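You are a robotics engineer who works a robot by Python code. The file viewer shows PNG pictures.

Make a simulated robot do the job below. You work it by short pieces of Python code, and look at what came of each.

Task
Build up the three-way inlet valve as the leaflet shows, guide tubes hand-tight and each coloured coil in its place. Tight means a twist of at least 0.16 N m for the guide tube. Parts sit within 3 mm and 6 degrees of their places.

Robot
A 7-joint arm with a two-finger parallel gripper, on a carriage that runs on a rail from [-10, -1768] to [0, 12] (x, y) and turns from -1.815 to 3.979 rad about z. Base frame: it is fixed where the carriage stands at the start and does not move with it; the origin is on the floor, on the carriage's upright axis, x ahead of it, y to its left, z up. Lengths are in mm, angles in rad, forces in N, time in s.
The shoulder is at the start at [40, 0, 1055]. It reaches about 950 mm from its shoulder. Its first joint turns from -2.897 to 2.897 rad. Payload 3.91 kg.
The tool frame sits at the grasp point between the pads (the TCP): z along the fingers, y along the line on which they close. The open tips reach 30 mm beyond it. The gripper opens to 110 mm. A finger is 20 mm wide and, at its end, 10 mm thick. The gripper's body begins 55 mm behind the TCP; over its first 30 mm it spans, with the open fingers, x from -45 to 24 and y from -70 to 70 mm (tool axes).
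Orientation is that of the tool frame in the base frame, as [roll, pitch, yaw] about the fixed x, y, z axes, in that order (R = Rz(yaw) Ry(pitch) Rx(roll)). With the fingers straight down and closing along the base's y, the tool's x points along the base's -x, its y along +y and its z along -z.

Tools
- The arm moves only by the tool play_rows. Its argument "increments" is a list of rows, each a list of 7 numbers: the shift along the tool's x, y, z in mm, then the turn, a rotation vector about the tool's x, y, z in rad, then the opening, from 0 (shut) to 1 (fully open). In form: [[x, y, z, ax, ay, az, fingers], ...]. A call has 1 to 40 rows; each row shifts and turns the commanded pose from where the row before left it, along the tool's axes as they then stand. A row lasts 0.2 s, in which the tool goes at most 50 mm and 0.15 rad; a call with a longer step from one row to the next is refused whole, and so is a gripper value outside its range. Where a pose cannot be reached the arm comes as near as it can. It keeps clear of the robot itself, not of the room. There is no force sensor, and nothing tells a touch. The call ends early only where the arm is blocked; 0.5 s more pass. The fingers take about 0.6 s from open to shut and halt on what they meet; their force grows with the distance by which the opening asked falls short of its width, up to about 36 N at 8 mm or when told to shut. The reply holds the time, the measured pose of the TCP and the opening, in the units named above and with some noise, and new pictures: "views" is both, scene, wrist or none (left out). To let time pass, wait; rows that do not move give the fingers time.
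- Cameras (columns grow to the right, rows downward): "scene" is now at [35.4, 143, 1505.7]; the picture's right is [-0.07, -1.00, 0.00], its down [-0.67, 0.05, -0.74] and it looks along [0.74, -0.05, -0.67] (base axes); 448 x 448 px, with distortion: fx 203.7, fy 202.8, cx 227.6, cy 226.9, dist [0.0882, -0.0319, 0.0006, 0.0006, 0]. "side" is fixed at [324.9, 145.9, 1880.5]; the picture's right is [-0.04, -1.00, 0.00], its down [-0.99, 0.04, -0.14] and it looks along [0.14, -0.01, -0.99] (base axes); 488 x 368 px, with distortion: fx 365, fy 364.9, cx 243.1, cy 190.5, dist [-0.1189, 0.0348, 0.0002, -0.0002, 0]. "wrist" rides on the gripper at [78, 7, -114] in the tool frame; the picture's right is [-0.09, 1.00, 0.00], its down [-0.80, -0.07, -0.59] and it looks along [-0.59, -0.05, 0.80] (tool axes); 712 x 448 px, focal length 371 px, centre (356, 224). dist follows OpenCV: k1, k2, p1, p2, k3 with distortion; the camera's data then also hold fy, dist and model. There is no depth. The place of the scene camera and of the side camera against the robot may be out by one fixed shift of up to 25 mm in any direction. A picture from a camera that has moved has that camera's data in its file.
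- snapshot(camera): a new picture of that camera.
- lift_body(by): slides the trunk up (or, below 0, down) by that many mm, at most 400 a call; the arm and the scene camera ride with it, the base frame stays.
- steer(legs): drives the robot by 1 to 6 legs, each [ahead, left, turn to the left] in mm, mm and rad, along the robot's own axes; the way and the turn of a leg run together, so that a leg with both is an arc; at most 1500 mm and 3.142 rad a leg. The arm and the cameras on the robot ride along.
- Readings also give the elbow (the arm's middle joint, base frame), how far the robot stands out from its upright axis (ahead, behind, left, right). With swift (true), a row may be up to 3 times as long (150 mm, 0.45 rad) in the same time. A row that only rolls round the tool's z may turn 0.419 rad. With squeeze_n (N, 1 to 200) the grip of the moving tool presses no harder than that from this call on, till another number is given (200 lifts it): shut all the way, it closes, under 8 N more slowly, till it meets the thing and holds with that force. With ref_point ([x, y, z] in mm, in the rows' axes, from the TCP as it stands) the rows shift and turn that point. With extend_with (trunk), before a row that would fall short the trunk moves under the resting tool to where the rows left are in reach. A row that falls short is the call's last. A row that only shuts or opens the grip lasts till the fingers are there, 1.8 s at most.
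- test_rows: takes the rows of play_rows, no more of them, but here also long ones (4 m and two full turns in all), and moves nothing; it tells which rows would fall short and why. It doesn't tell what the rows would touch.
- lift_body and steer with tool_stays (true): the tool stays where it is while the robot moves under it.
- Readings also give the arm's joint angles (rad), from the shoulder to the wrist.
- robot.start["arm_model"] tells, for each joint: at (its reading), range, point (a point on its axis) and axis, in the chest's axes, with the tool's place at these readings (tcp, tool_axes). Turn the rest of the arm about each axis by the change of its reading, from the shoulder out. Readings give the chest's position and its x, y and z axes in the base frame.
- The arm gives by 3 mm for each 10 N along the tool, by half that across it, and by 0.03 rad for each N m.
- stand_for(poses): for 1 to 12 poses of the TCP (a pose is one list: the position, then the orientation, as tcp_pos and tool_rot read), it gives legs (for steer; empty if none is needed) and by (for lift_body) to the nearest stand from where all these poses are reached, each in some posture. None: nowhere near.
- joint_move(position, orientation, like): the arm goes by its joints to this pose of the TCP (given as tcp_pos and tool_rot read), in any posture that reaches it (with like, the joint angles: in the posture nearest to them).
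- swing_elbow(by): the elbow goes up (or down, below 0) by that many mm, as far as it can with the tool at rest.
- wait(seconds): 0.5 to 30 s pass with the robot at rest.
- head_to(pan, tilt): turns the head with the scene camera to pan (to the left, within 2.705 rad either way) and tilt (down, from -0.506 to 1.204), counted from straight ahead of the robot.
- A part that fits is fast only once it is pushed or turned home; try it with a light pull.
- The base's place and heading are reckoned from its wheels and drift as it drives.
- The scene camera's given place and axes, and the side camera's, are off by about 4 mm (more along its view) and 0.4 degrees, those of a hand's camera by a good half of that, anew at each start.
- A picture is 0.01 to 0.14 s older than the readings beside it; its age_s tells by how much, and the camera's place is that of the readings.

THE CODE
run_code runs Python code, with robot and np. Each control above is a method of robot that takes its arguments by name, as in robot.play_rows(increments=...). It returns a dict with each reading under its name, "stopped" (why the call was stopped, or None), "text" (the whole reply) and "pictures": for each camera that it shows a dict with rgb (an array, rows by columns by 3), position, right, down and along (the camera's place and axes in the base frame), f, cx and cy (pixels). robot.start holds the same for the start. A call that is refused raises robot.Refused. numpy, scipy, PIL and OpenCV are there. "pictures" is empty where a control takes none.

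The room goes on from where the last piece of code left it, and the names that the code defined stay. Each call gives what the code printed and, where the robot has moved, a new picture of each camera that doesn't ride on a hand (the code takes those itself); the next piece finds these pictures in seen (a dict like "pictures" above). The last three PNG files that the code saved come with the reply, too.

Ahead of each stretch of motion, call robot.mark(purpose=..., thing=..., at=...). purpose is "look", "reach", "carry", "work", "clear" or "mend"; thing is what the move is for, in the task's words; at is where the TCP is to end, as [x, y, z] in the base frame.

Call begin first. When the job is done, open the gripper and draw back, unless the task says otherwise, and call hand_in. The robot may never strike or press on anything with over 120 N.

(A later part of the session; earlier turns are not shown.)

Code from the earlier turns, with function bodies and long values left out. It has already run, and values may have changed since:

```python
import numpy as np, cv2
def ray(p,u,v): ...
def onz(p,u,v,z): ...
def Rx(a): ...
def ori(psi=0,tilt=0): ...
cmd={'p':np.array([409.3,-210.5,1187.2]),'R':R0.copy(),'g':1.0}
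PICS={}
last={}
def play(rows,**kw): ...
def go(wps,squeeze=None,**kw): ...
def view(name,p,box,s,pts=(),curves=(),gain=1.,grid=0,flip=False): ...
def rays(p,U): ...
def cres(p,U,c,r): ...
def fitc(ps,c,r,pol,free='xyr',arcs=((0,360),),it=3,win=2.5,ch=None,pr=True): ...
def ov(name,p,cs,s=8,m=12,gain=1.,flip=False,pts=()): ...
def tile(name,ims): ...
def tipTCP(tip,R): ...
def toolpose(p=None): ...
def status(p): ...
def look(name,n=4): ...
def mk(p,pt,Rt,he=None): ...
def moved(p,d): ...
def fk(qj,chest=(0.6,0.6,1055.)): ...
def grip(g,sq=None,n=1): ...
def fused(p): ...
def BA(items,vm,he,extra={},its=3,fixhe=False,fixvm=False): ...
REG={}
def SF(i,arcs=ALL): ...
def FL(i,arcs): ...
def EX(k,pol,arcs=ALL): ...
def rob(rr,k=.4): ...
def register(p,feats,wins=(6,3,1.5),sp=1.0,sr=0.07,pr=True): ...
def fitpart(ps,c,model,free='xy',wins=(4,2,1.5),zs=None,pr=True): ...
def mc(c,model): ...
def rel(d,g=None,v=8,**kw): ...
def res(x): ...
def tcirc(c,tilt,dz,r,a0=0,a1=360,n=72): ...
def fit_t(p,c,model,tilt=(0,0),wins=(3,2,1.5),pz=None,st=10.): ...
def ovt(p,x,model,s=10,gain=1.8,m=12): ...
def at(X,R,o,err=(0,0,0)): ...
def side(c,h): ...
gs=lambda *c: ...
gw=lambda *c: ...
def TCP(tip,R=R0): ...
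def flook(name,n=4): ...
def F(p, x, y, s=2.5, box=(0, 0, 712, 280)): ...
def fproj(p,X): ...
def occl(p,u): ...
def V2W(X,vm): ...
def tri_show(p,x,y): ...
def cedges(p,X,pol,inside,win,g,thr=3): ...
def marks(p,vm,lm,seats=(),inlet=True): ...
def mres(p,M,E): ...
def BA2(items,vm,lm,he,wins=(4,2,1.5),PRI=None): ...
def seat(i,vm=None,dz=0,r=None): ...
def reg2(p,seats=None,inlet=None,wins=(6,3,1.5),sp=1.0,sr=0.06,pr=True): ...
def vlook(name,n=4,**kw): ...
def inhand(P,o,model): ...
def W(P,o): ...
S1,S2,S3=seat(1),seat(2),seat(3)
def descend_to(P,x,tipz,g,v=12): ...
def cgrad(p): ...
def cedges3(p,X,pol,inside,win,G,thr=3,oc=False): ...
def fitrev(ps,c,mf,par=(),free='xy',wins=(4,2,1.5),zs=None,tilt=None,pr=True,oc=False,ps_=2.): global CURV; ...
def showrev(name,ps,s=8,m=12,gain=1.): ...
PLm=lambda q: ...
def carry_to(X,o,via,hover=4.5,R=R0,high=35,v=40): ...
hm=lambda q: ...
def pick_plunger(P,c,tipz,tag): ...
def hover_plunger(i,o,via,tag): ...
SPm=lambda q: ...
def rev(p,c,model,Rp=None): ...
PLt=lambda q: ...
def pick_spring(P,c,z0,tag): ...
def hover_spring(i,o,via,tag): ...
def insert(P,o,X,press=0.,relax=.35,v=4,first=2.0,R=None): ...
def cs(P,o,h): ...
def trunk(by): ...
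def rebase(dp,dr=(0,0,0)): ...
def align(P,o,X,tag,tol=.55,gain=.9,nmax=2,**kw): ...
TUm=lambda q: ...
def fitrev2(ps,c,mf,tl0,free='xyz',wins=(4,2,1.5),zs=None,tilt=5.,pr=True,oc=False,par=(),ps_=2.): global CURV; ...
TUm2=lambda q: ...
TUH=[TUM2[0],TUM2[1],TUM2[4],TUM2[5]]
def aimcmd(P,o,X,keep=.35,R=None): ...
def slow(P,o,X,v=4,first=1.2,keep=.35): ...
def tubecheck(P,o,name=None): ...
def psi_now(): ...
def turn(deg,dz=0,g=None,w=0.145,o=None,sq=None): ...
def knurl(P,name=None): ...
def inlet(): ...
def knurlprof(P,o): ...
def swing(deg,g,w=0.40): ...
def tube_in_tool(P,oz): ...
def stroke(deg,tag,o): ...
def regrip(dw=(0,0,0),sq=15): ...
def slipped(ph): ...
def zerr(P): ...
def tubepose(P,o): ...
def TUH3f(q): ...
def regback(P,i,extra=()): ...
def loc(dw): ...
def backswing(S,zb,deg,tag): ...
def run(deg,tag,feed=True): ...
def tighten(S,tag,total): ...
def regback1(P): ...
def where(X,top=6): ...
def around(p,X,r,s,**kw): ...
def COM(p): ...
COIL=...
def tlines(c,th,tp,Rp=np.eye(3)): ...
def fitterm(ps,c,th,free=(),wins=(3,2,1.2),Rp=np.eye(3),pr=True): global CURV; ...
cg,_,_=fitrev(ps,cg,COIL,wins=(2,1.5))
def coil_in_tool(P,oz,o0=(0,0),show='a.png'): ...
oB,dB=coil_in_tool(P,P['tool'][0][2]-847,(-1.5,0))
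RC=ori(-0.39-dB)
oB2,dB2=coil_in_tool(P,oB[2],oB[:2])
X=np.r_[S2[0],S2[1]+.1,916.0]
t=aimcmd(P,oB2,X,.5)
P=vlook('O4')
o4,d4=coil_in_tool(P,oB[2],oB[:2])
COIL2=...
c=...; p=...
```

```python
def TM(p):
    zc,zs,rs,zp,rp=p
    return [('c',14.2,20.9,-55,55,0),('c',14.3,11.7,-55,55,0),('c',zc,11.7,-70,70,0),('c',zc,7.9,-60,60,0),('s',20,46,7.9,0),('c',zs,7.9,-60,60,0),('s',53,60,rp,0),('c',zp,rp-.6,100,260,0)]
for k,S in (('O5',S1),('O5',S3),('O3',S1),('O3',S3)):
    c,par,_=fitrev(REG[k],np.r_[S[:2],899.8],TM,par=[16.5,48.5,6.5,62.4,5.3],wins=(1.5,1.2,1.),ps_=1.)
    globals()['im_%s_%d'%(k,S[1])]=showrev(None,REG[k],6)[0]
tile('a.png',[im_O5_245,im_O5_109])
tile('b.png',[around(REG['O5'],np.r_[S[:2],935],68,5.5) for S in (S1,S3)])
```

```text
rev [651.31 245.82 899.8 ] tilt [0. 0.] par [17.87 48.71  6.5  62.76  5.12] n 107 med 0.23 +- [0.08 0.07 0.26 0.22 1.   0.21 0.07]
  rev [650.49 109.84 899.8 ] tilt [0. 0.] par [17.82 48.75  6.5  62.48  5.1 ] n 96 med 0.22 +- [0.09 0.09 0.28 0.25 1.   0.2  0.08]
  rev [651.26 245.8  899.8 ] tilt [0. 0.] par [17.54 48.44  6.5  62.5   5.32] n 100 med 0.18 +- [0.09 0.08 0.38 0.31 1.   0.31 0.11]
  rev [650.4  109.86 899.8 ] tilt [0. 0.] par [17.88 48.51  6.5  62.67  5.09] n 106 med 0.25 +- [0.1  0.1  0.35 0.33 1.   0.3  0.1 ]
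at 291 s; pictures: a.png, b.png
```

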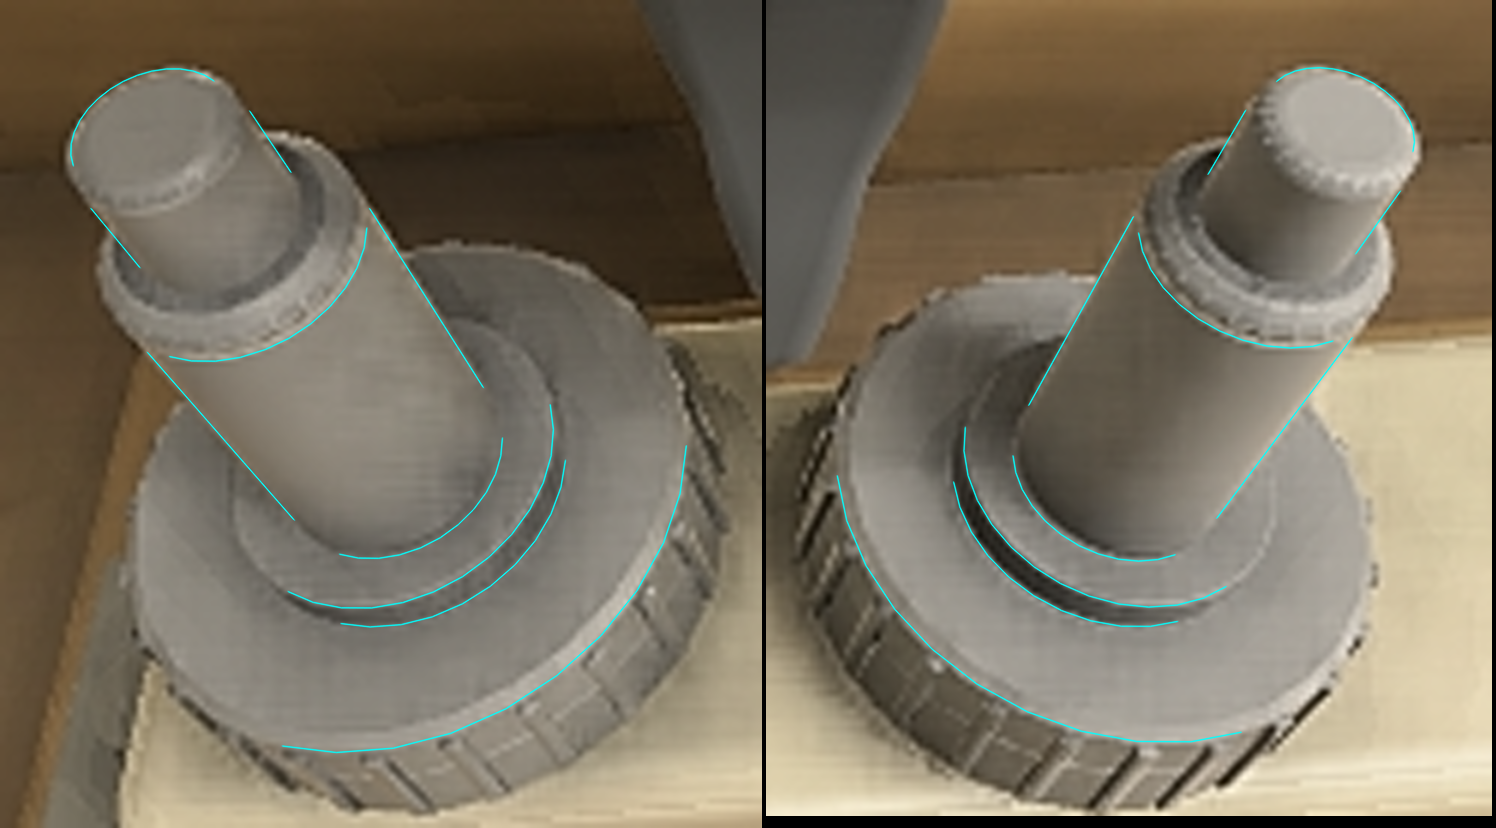

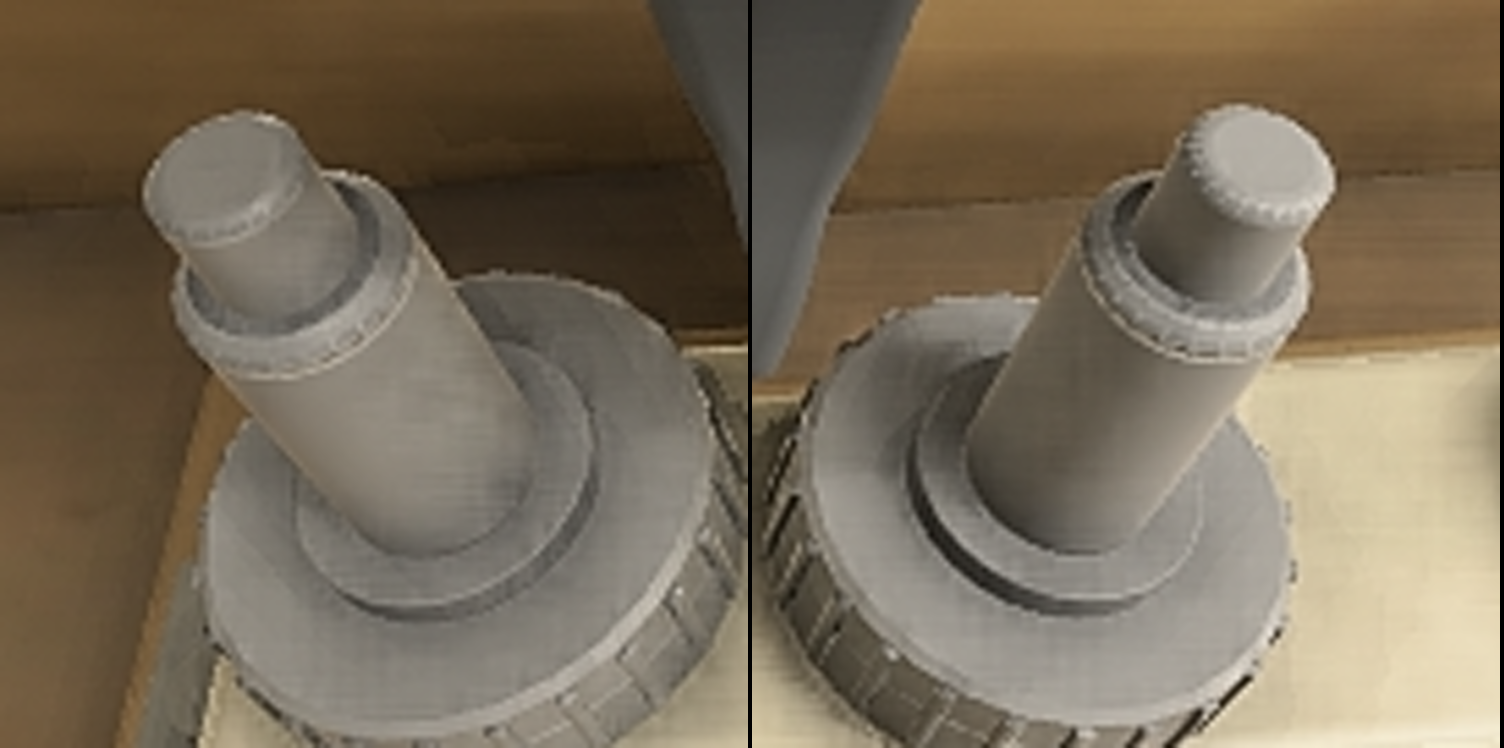

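```python
robot.mark(purpose='work',thing='blue coil',at=[649,178,962])
rel([0,0,4.5],v=3)
P=vlook('O6'); pt,Rt=P['tool']
c,_,_=fitrev(P,pt+Rt@[-1.5,.2,42.4],COIL2,free='xyz',wins=(4,2.5,1.5)); print(c,Rt.T@(c-pt)); th=fitterm(P,c,176)
tile('a.png',[view(None,REG[k],(295,65,415,245),4.2,flip=True,grid=0) for k in ('O5','O6')])
```

```text
t 291.7 tcp [649.6 177.1 960.8] err [ 0.33 -1.42 -0.97] rot err deg [0.04 0.34 0.11] grip 35.4 q [-0.595, 0.857, -0.564, 1.237, 0.454, 1.175, 0.017] elbow [306.7, 154.7, 1274.8] chest 1051.0  
  reg d [-0.06 -0.13 -1.27  0.    0.01  0.01] n 124 med 0.14 tool [649.86 177.83 960.2 ] -cmd [ 0.59 -0.68 -1.57] rot-cmd [0.   0.22 0.14]
  rev [651.42 178.   917.63] tilt [0. 0.] par [] n 87 med 0.26 +- [0.22 0.07 0.42]
[651.42 178.   917.63] [-1.72  0.18 42.56]
  term [175.42] n 39 med 0.41
at 292 s; pictures: scene, side, a.png
```

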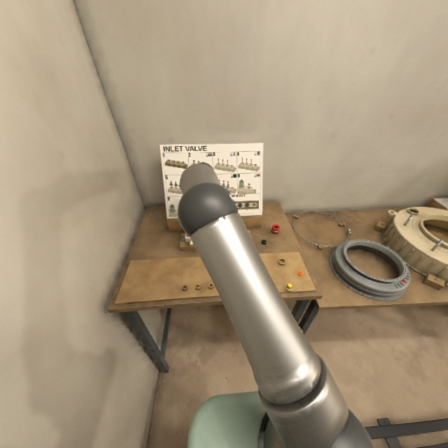

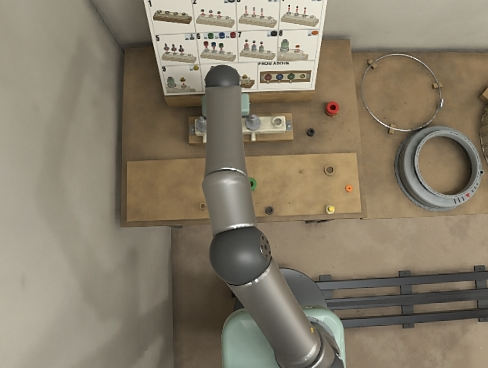

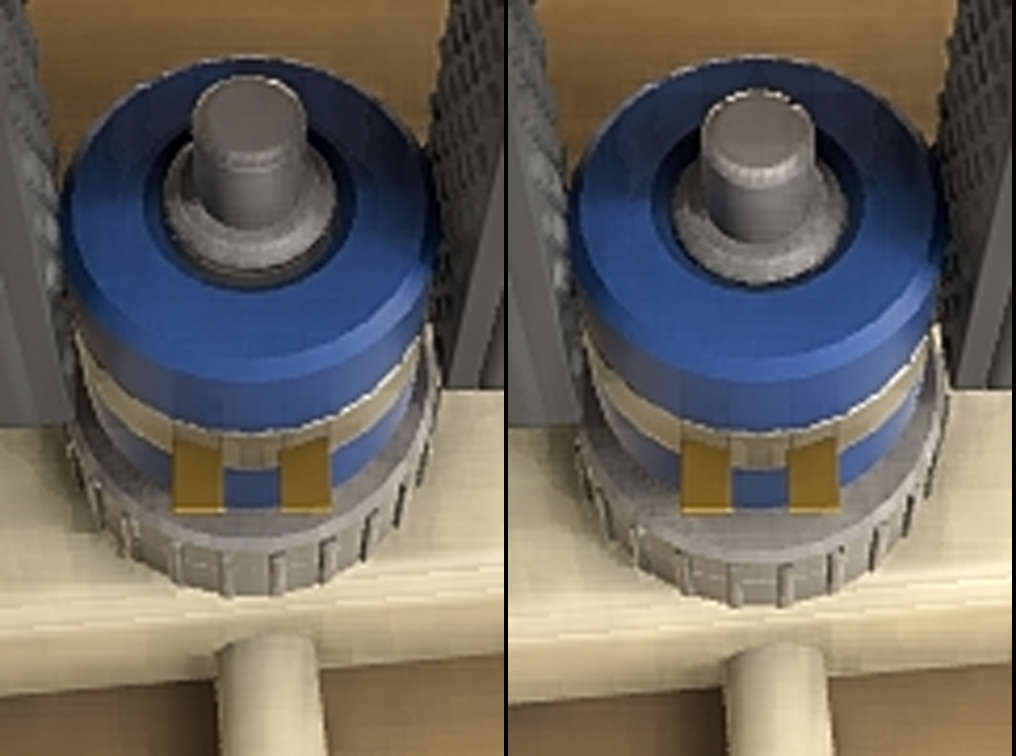

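```python
o6=np.array([-1.3,.2,42.])
robot.mark(purpose='carry',thing='blue coil',at=[649,178,959])
turn(-4.1,-2.4,o=o6,w=.04,sq=6)
P=vlook('O7'); pt,Rt=P['tool']
c,_,_=fitrev(P,pt+Rt@[-1.5,.2,42.4],COIL2,free='xyz',wins=(4,2.5,1.5)); print(c,Rt.T@(c-pt)); th=fitterm(P,c,179)
tile('a.png',[view(None,REG[k],(295,65,415,245),4.2,flip=True,grid=0) for k in ('O5','O6','O7')])
```

```text
t 292.4 tcp [650.3 176.7 960.2] err [ 1.01 -1.72  0.83] rot err deg [ 0.02  0.23 -0.03] grip 35.8 q [-0.6, 0.86, -0.574, 1.237, 0.464, 1.175, -0.058] elbow [305.1, 158.1, 1273.4] chest 1051.0  
  reg d [-0.38 -0.04 -1.12  0.01  0.   -0.08] n 124 med 0.15 tool [649.86 177.99 959.71] -cmd [ 0.57 -0.43  0.34] rot-cmd [ 0.03  0.15 -0.04]
  rev [651.3  178.26 917.31] tilt [0. 0.] par [] n 89 med 0.25 +- [0.21 0.06 0.41]
[651.3  178.26 917.31] [-1.57  0.14 42.4 ]
  term [179.33] n 40 med 0.31
at 292 s; pictures: scene, side, a.png
```

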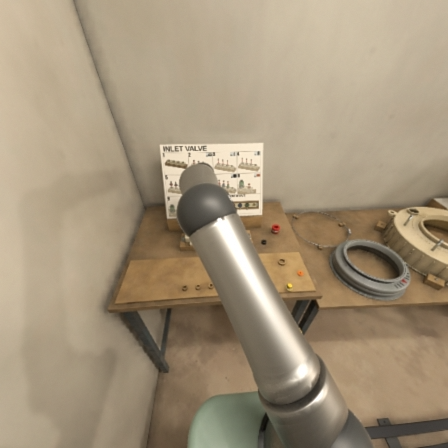

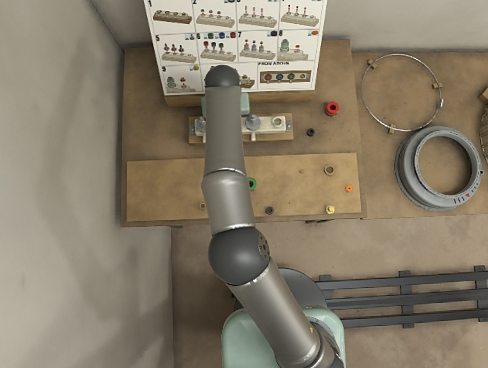

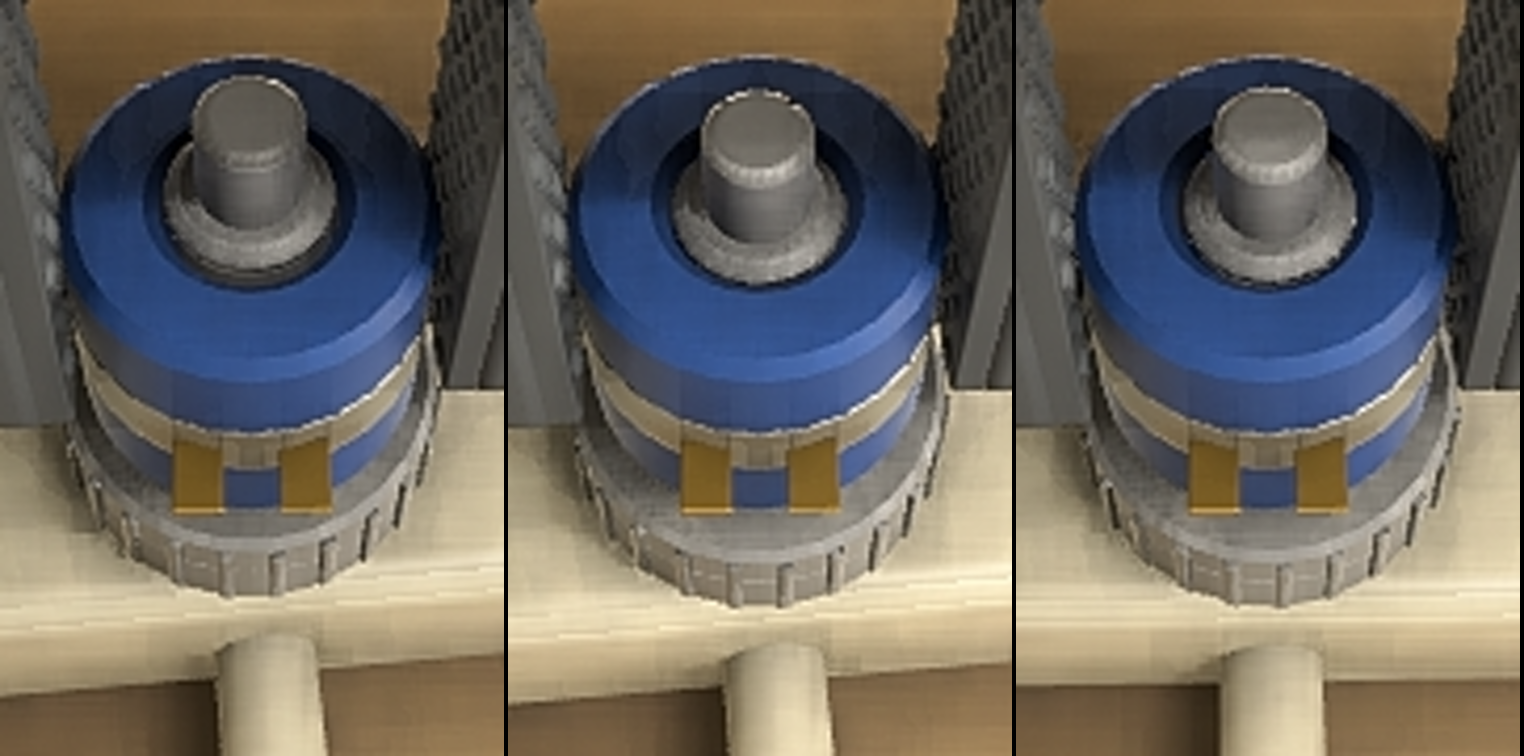

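```python
robot.mark(purpose='clear',thing='blue coil',at=[649,178,1012])
grip(.48)
P=vlook('O8'); pt,Rt=P['tool']
c,_,_=fitrev(P,np.r_[S2[:2],917.6],COIL2,free='xyz',wins=(4,2.5,1.5)); th=fitterm(P,c,179)
im0=view(None,P,(285,65,425,245),4,flip=True)
assert abs(th-179.6)<3 and abs(c[2]-917.5)<1.5
Rg=ori(96-180)
robot.mark(purpose='reach',thing='green coil',at=[float(cg[0]),float(cg[1]),887])
go([(np.r_[cmd['p'][:2],1012],None,.5),(TCP([cg[0]+15,cg[1]+5,945],Rg),ori(-76),.5),(TCP([cg[0],cg[1],895],Rg),Rg,.5),(TCP([cg[0],cg[1],857],Rg),Rg,.5,12)])
P=flook('Q1'); o,d=coil_in_tool(P,P['tool'][0][2]-847,show='b.png')
tile('a.png',[im0])
```

```text
t 293.0 tcp [650.3 177.3 958.7] err [ 1.01 -1.12 -0.67] rot err deg [0.03 0.06 0.14] grip 52.8 q [-0.6, 0.86, -0.574, 1.241, 0.464, 1.171, -0.059] elbow [305.1, 158.1, 1273.4] chest 1050.9  
  reg d [-0.31  0.01 -1.06  0.    0.01  0.02] n 123 med 0.13 tool [649.8  177.88 958.5 ] -cmd [ 0.51 -0.55 -0.87] rot-cmd [0.03 0.08 0.11]
  rev [651.33 178.04 916.88] tilt [0. 0.] par [] n 95 med 0.28 +- [0.2  0.06 0.39]
  term [179.23] n 41 med 0.28
t 297.2 tcp [486.2 124.1 884.7] err [ 1.54 -0.75 -2.3 ] rot err deg [0.16 0.11 0.2 ] grip 54.6 q [-0.944, 0.707, -0.859, 1.998, 0.766, 0.794, 1.091] elbow [218.8, 197.7, 1321.4] chest 1050.7  
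  fused-cmd [ 1.3  -0.56 -1.42] [ 0.13 -0.02  0.19]
  rev [485.36 123.88 847.  ] tilt [0. 0.] par [] n 61 med 0.14 +- [0.07 0.07]
  term [95.45] n 32 med 0.42
  in tool [-0.43 -0.67 38.57] terminals vs tool x (ccw) -0.7362863058510669
at 297 s; pictures: scene, side, b.png, a.png
```

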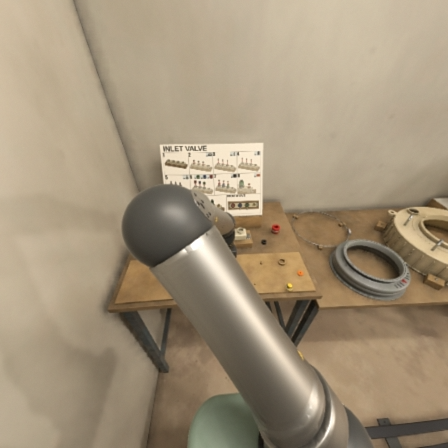

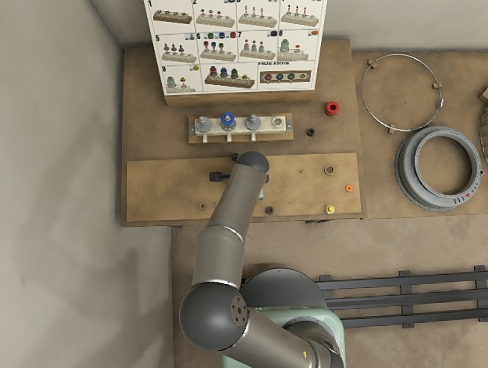

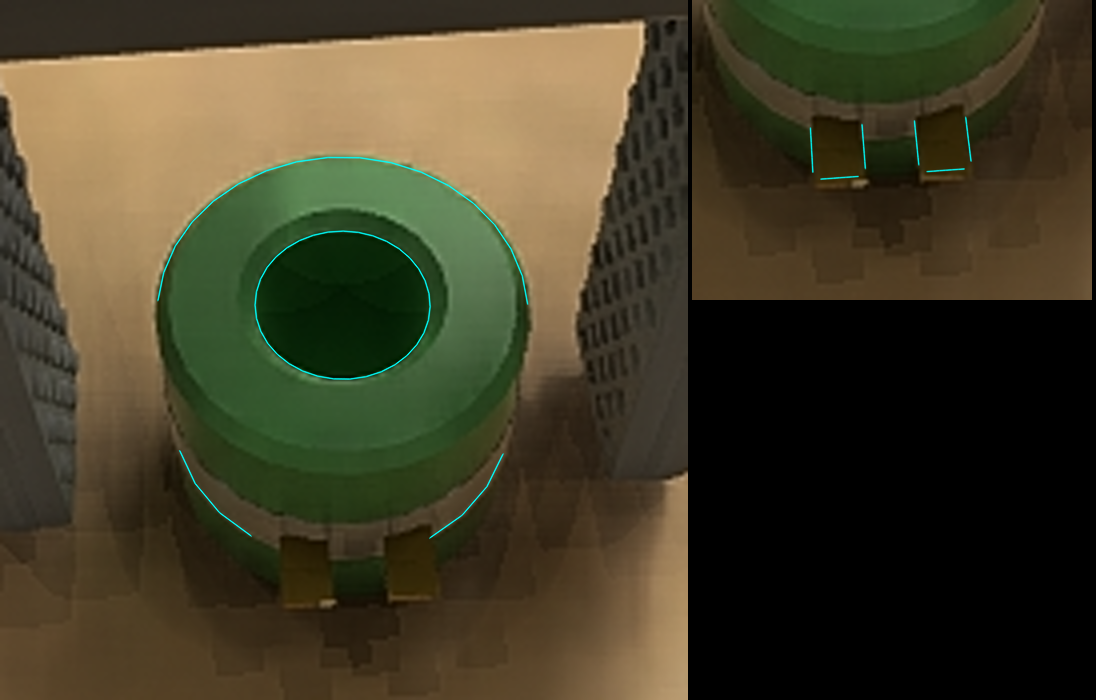

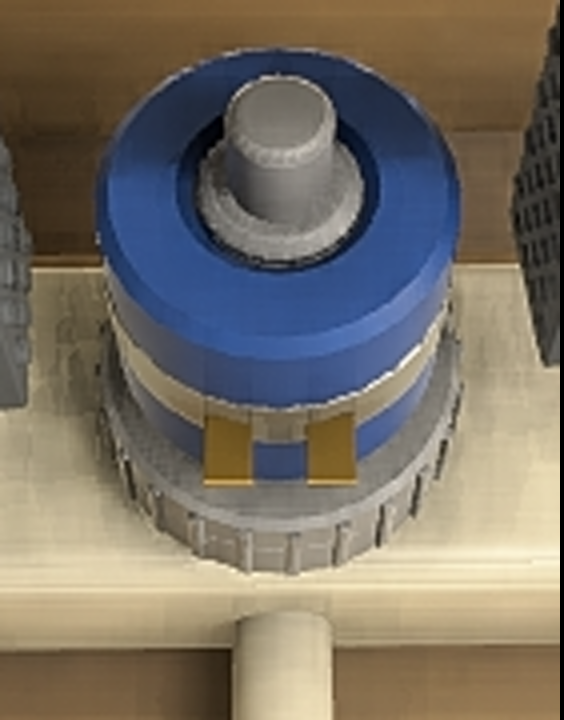

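```python
grip(0,22)
P=flook('Q2'); oG,dG=coil_in_tool(P,P['tool'][0][2]-847,(-.4,0),show=None)
assert 34<last['grip_width']<37.5
RC=ori(-0.39-dG); X=np.r_[S3[:2],956.5]
robot.mark(purpose='carry',thing='green coil',at=[float(v) for v in at([X[0],X[1],917.6],RC,oG)])
go([(cmd['p']+[0,0,45],None,0),(at([585,112,990],ori(-20),oG),ori(-20),0),(at([X[0],X[1],990],RC,oG),RC,0),(at([X[0],X[1],968],RC,oG),RC,0,12),(at(X,RC,oG),RC,0,6)],blend=30)
P=vlook('Q3'); oG2,dG2=coil_in_tool(P,oG[2],oG[:2])
print('off',W(P,oG2)-X)
view('c.png',P,(0,0,712,280),2,flip=True);
```

```text
t 298.4 tcp [486.2 124.2 884.7] err [ 1.54 -0.65 -2.3 ] rot err deg [0.28 0.12 0.2 ] grip 35.3 q [-0.944, 0.707, -0.859, 1.998, 0.766, 0.794, 1.091] elbow [218.8, 197.7, 1321.4] chest 1050.7  
  fused-cmd [ 1.3  -0.54 -1.43] [ 0.16 -0.01  0.19]
  rev [486.12 123.92 847.  ] tilt [0. 0.] par [] n 62 med 0.21 +- [0.07 0.07]
  term [95.36] n 31 med 0.32
  in tool [-0.52  0.09 38.57] terminals vs tool x (ccw) -0.8324504861591322
t 302.4 tcp [651.2 111.3 993.2] err [ 1.37  1.4  -1.87] rot err deg [ 0.09  0.34 -0.18] grip 35.3 q [-0.522, 0.785, -0.597, 1.278, 0.442, 1.213, -0.098] elbow [305.1, 128.0, 1293.4] chest 1048.9  
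  reg d [ 0.17 -0.    0.02 -0.    0.01 -0.  ] n 113 med 0.14 tool [650.27 111.44 994.49] -cmd [ 0.44  1.54 -0.58] rot-cmd [ 0.13  0.29 -0.11]
  rev [650.61 111.56 955.92] tilt [0. 0.] par [] n 58 med 0.20 +- [0.08 0.07]
  term [-180.13] n 42 med 0.55
  in tool [-0.53  0.03 38.57] terminals vs tool x (ccw) -0.45791696658085357
off [ 0.26  1.56 -0.58]
at 302 s; pictures: scene, side, a.png, c.png
```

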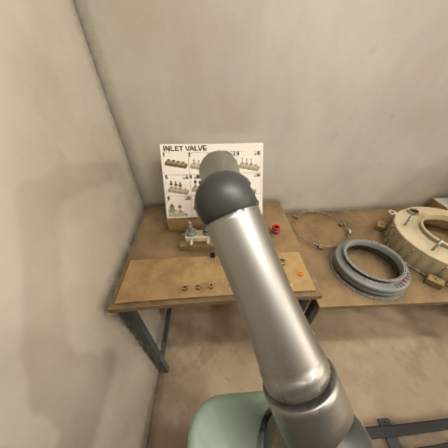

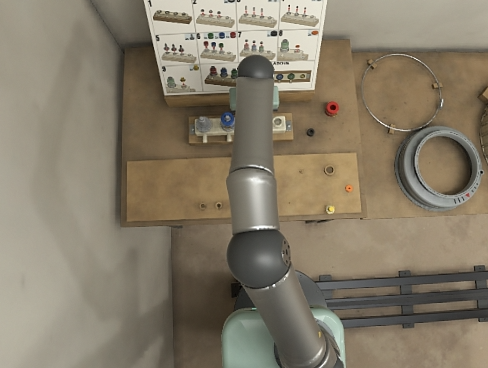

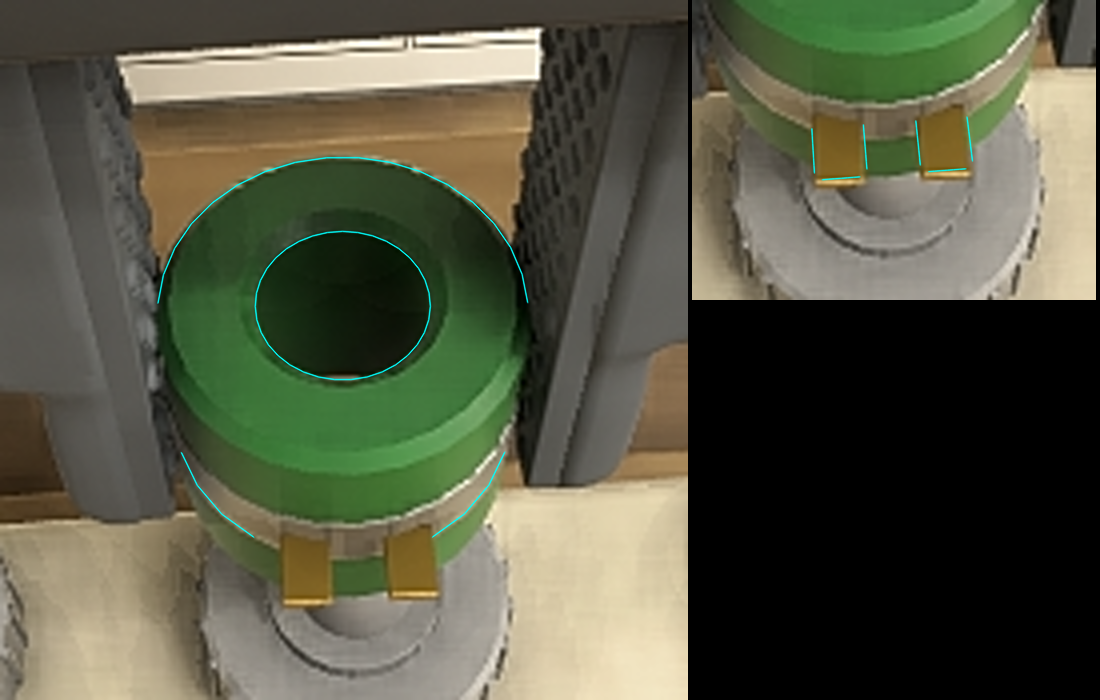

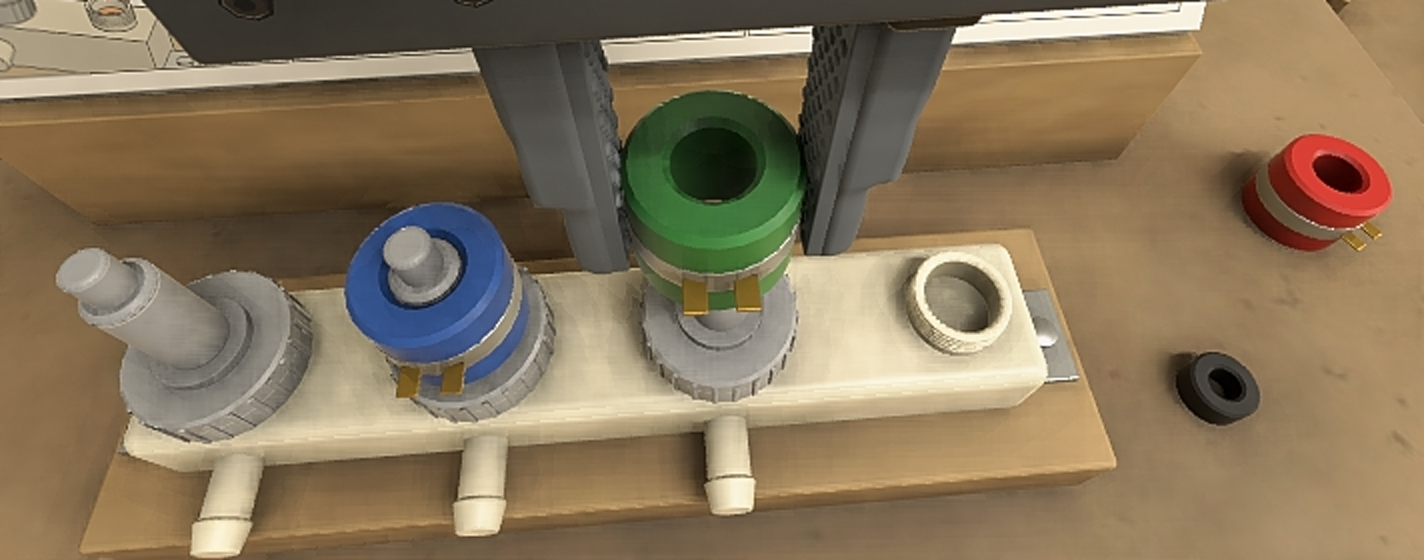

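```python
cr,_,_=fitrev(P,[702,-128,840],COIL,wins=(6,4,2,1.5)); i1=showrev(None,P,6,m=15)
thr=fitterm(P,cr,-158,wins=(5,3,2,1.2)); i2=showrev(None,P,6,m=15); tile('b.png',i1+i2)
X=np.r_[S3[0],S3[1],917.7]
t=aimcmd(P,oG2,X,.5); print(t-cmd['p'])
go([(np.r_[t[:2],cmd['p'][2]-2.5],None,0,2.5),(np.r_[t[:2],cmd['p'][2]-9],None,0,3.5),(t+[0,0,4],None,0,6),(t,None,0,2.5)],blend=1.)
P=vlook('Q4'); pt,Rt=P['tool']
c,_,_=fitrev(P,pt+Rt@oG2,COIL2,free='xyz',wins=(4,2.5,1.5)); print(c,Rt.T@(c-pt)); th=fitterm(P,c,179.6)
tile('a.png',[view(None,REG[k],(295,65,415,245),4.2,flip=True,grid=0) for k in ('Q3','Q4')])
```

```text
rev [ 700.39 -125.29  840.  ] tilt [0. 0.] par [] n 79 med 0.23 +- [0.11 0.14]
  term [-155.29] n 41 med 0.38
[ -0.09  -0.65 -38.41]
t 304.6 tcp [651.5 109.4 954.4] err [ 1.76  0.15 -2.26] rot err deg [ 0.2   0.23 -0.18] grip 35.3 q [-0.51, 0.824, -0.571, 1.318, 0.457, 1.133, -0.117] elbow [311.0, 127.3, 1286.6] chest 1048.9  
  reg d [-0.1  -0.45  0.45  0.02  0.   -0.06] n 122 med 0.16 tool [650.64 109.25 955.85] -cmd [ 0.89 -0.   -0.82] rot-cmd [ 0.16  0.17 -0.1 ]
  rev [650.59 109.39 917.67] tilt [0. 0.] par [] n 91 med 0.28 +- [0.21 0.06 0.41]
[650.59 109.39 917.67] [-0.06  0.03 38.18]
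  term [179.7] n 41 med 0.51
at 305 s; pictures: scene, side, b.png, a.png
```

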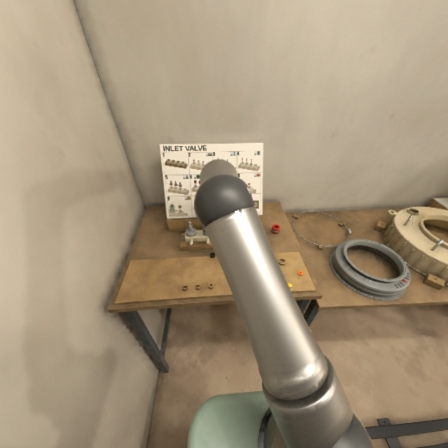

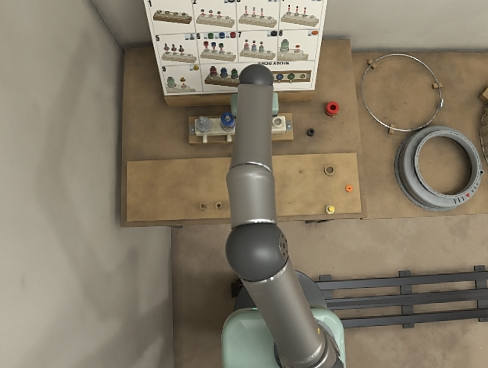

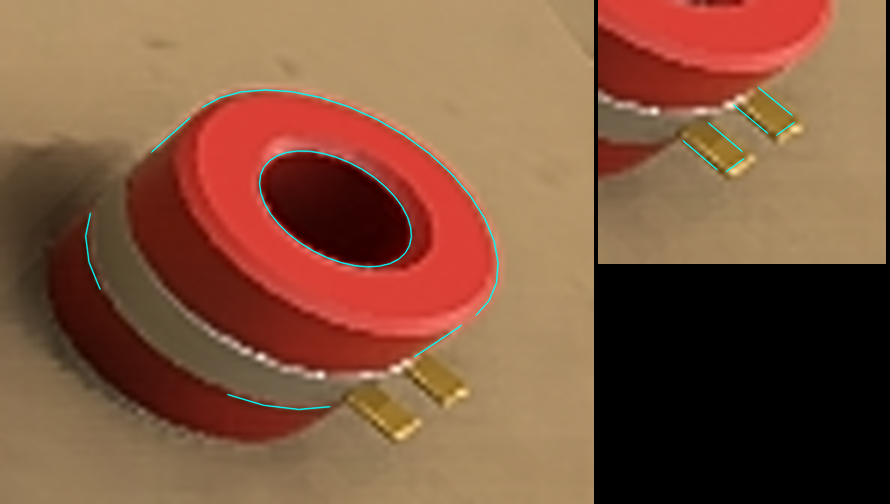

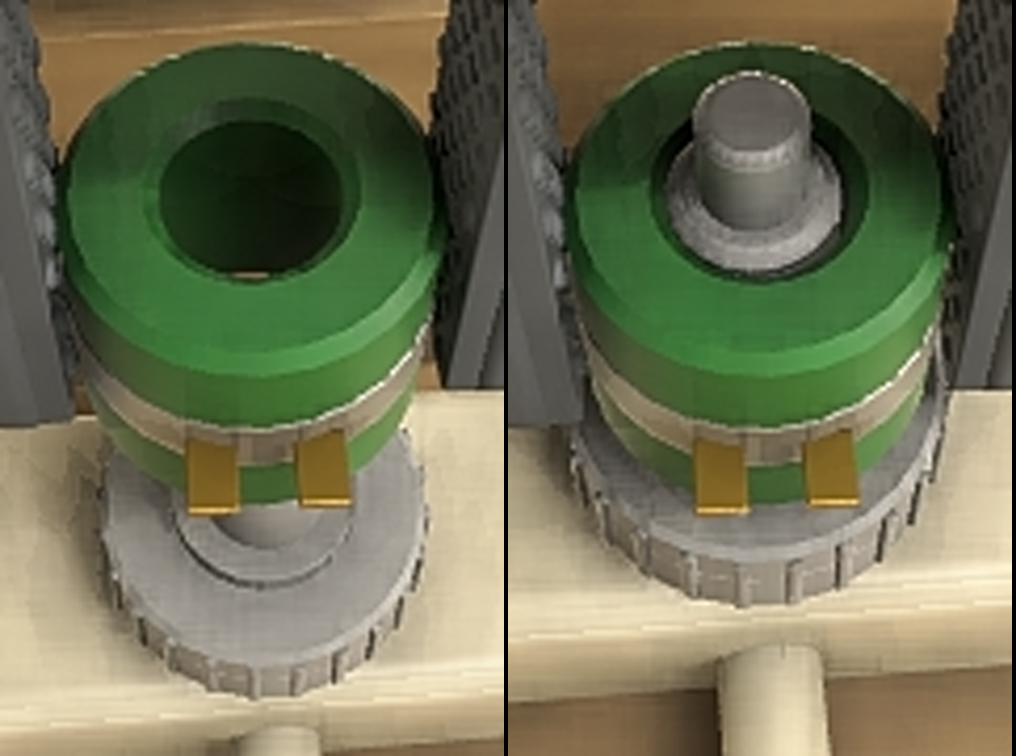

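```python
P=REG['Q3']
view('a.png',P,(60,170,200,290),7,flip=True)
# leaflet plane: x=737 at z 929, 788 at z 1025
def onleaf(p,u,v):
    o,r=ray(p,u,v); n=np.array([96,0,-51.]); n/=np.linalg.norm(n); return o+r*((np.array([737,0,929])-o)@n)/(r@n)
print(onleaf(*F(P,1205,29,2)),onleaf(*F(P,1213,2,2)), onz(*F(P,1199,52,2),905),onz(*F(P,1120,158,2),840))
for k in ['L2']:
    print(onleaf(*F(PICS[k],1420,795,2,(0,0,712,448))))
```

```text
[732.59 -63.12 920.7 ] [737.05 -63.44 929.1 ] [735.22 -70.84 905.  ] [731.76 -69.67 840.  ]
[731.5  -44.71 918.65]
at 305 s; pictures: a.png
```

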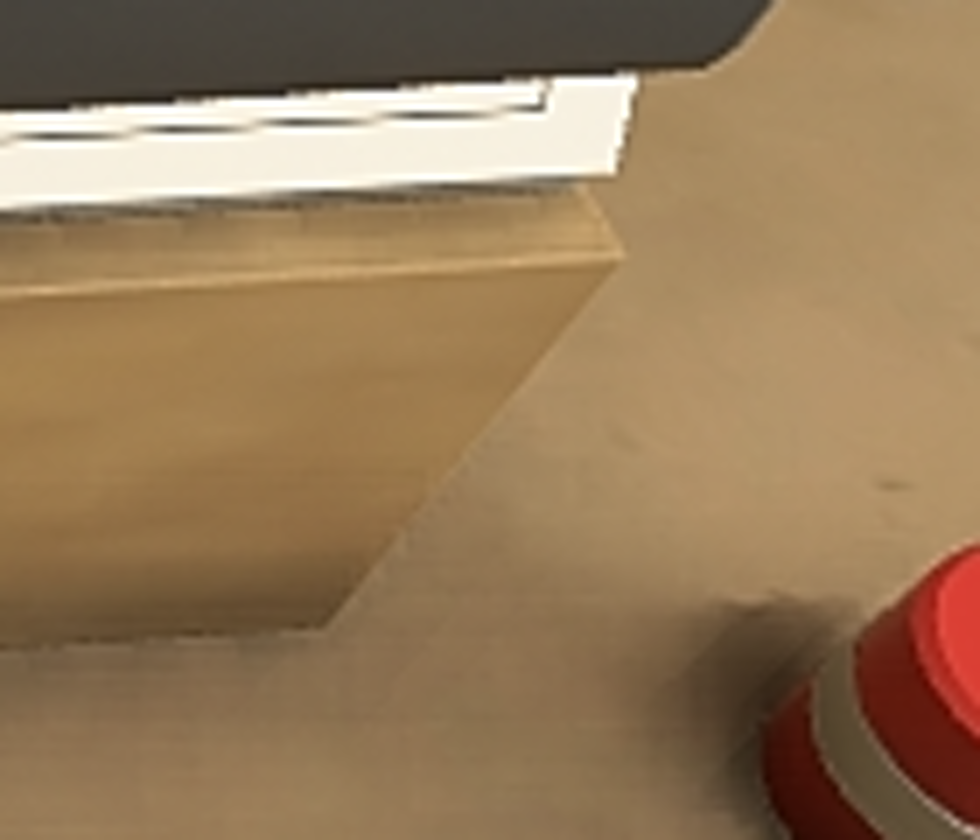

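```python
robot.mark(purpose='clear',thing='green coil',at=[650,110,1012])
grip(.48)
P=vlook('Q5'); c,_,_=fitrev(P,np.r_[S3[:2],917.3],COIL2,free='xyz',wins=(4,2.5,1.5)); th=fitterm(P,c,179.6)
im0=view(None,P,(285,65,425,245),4,flip=True)
assert abs(th-179.6)<3 and abs(c[2]-917.5)<1.5
Rr=ori(24.7)
robot.mark(purpose='reach',thing='red coil',at=[float(cr[0]),float(cr[1]),882])
go([(np.r_[cmd['p'][:2],1012],None,.5),(TCP([cr[0]-8,cr[1]+10,965],Rr),ori(22),.5),(TCP([cr[0],cr[1],892],Rr),Rr,.5),(TCP([cr[0],cr[1],852],Rr),Rr,.5,12)])
P=flook('R1'); o,d=coil_in_tool(P,P['tool'][0][2]-840,show='b.png')
tile('a.png',[im0]); view('c.png',P,(0,0,712,280),2,flip=True);
```

```text
t 305.1 tcp [651.6 109.2 954.4] err [ 1.86 -0.05 -2.26] rot err deg [ 0.2   0.23 -0.18] grip 53.1 q [-0.51, 0.824, -0.571, 1.319, 0.457, 1.133, -0.117] elbow [310.7, 128.2, 1281.5] chest 1048.9  
  reg d [ 0.17 -0.51  0.48  0.02 -0.   -0.08] n 123 med 0.16 tool [650.77 109.02 955.72] -cmd [ 1.03 -0.23 -0.95] rot-cmd [ 0.17  0.18 -0.14]
  rev [650.48 109.53 917.42] tilt [0. 0.] par [] n 97 med 0.30 +- [0.2  0.05 0.38]
  term [179.73] n 42 med 0.48
t 308.4 tcp [ 699.6 -124.3  881.6] err [-0.79  0.99 -0.4 ] rot err deg [-0.01  0.25  0.03] grip 54.6 q [-0.037, 1.033, -0.454, 1.082, 0.429, 1.119, -0.84] elbow [383.5, -3.2, 1212.6] chest 1049.0  
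  fused-cmd [-0.94  1.26 -0.19] [-0.04  0.27  0.03]
  rev [ 699.74 -126.32  840.  ] tilt [0. 0.] par [] n 33 med 0.55 +- [0.11 0.14]
  term [-151.84] n 40 med 0.44
  in tool [ 0.51 -2.25 41.81] terminals vs tool x (ccw) 3.4241417226830038
at 308 s; pictures: scene, side, b.png, a.png, c.png
```

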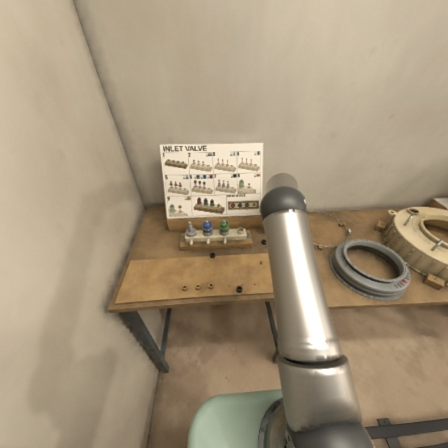

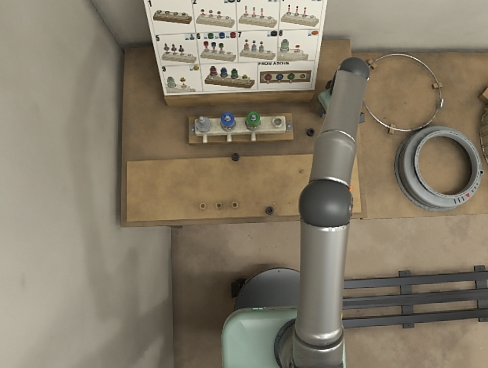

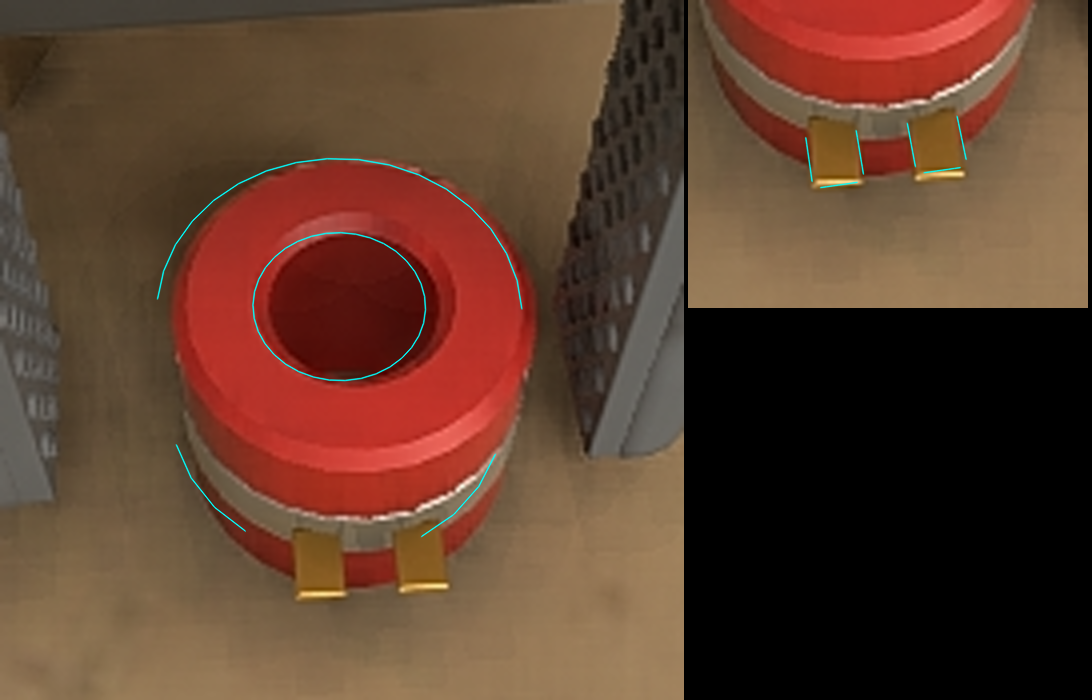

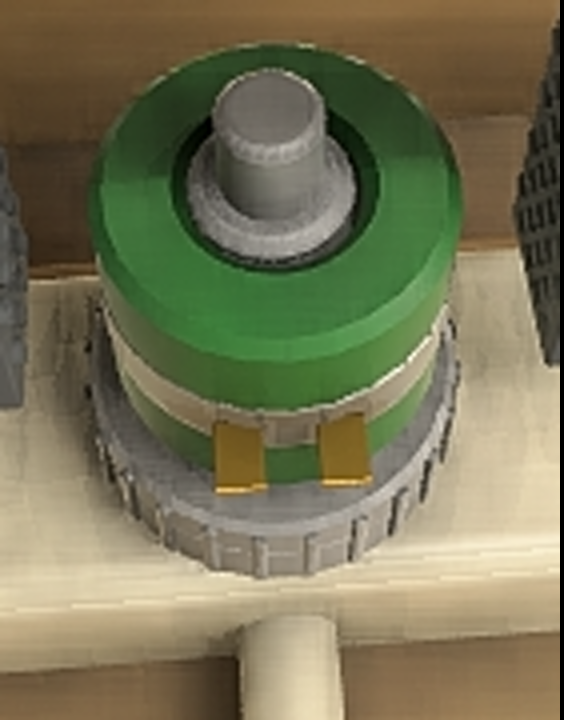

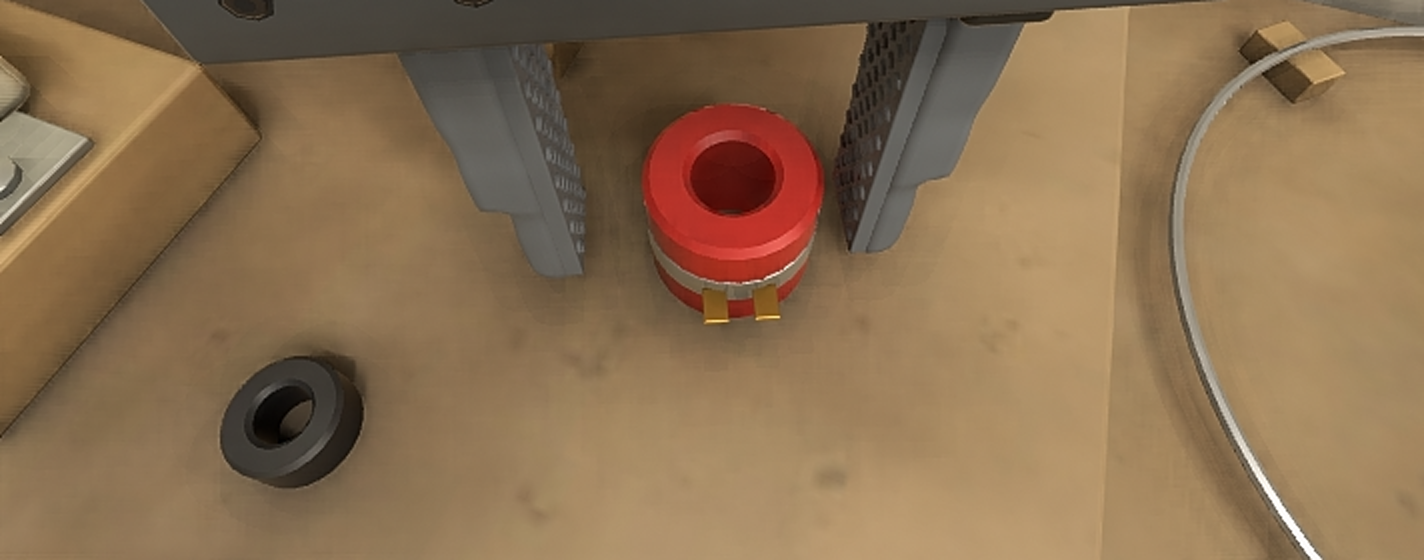

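```python
play([[0,-2.,0,0,0,0,.46],[0,-1.2,0,0,0,0,.42],[0,0,0,0,0,0,0]],squeeze_n=22)
P=flook('R2'); oR,dR=coil_in_tool(P,P['tool'][0][2]-840,(.5,0))
```

```text
t 309.7 tcp [ 701.3 -127.4  881.9] err [-0.43  0.8  -0.1 ] rot err deg [-0.01  0.25  0.03] grip 35.6 q [-0.028, 1.042, -0.452, 1.066, 0.429, 1.124, -0.841] elbow [386.6, -6.4, 1211.3] chest 1049.0  
  fused-cmd [-0.56  0.47 -0.82] [-0.06  0.24  0.02]
  rev [ 699.91 -128.    840.  ] tilt [0. 0.] par [] n 58 med 0.29 +- [0.09 0.07]
  term [-155.76] n 40 med 0.48
  in tool [ 1.07  0.25 41.18] terminals vs tool x (ccw) -0.48093407962448964
at 310 s; pictures: scene, side, a.png
```

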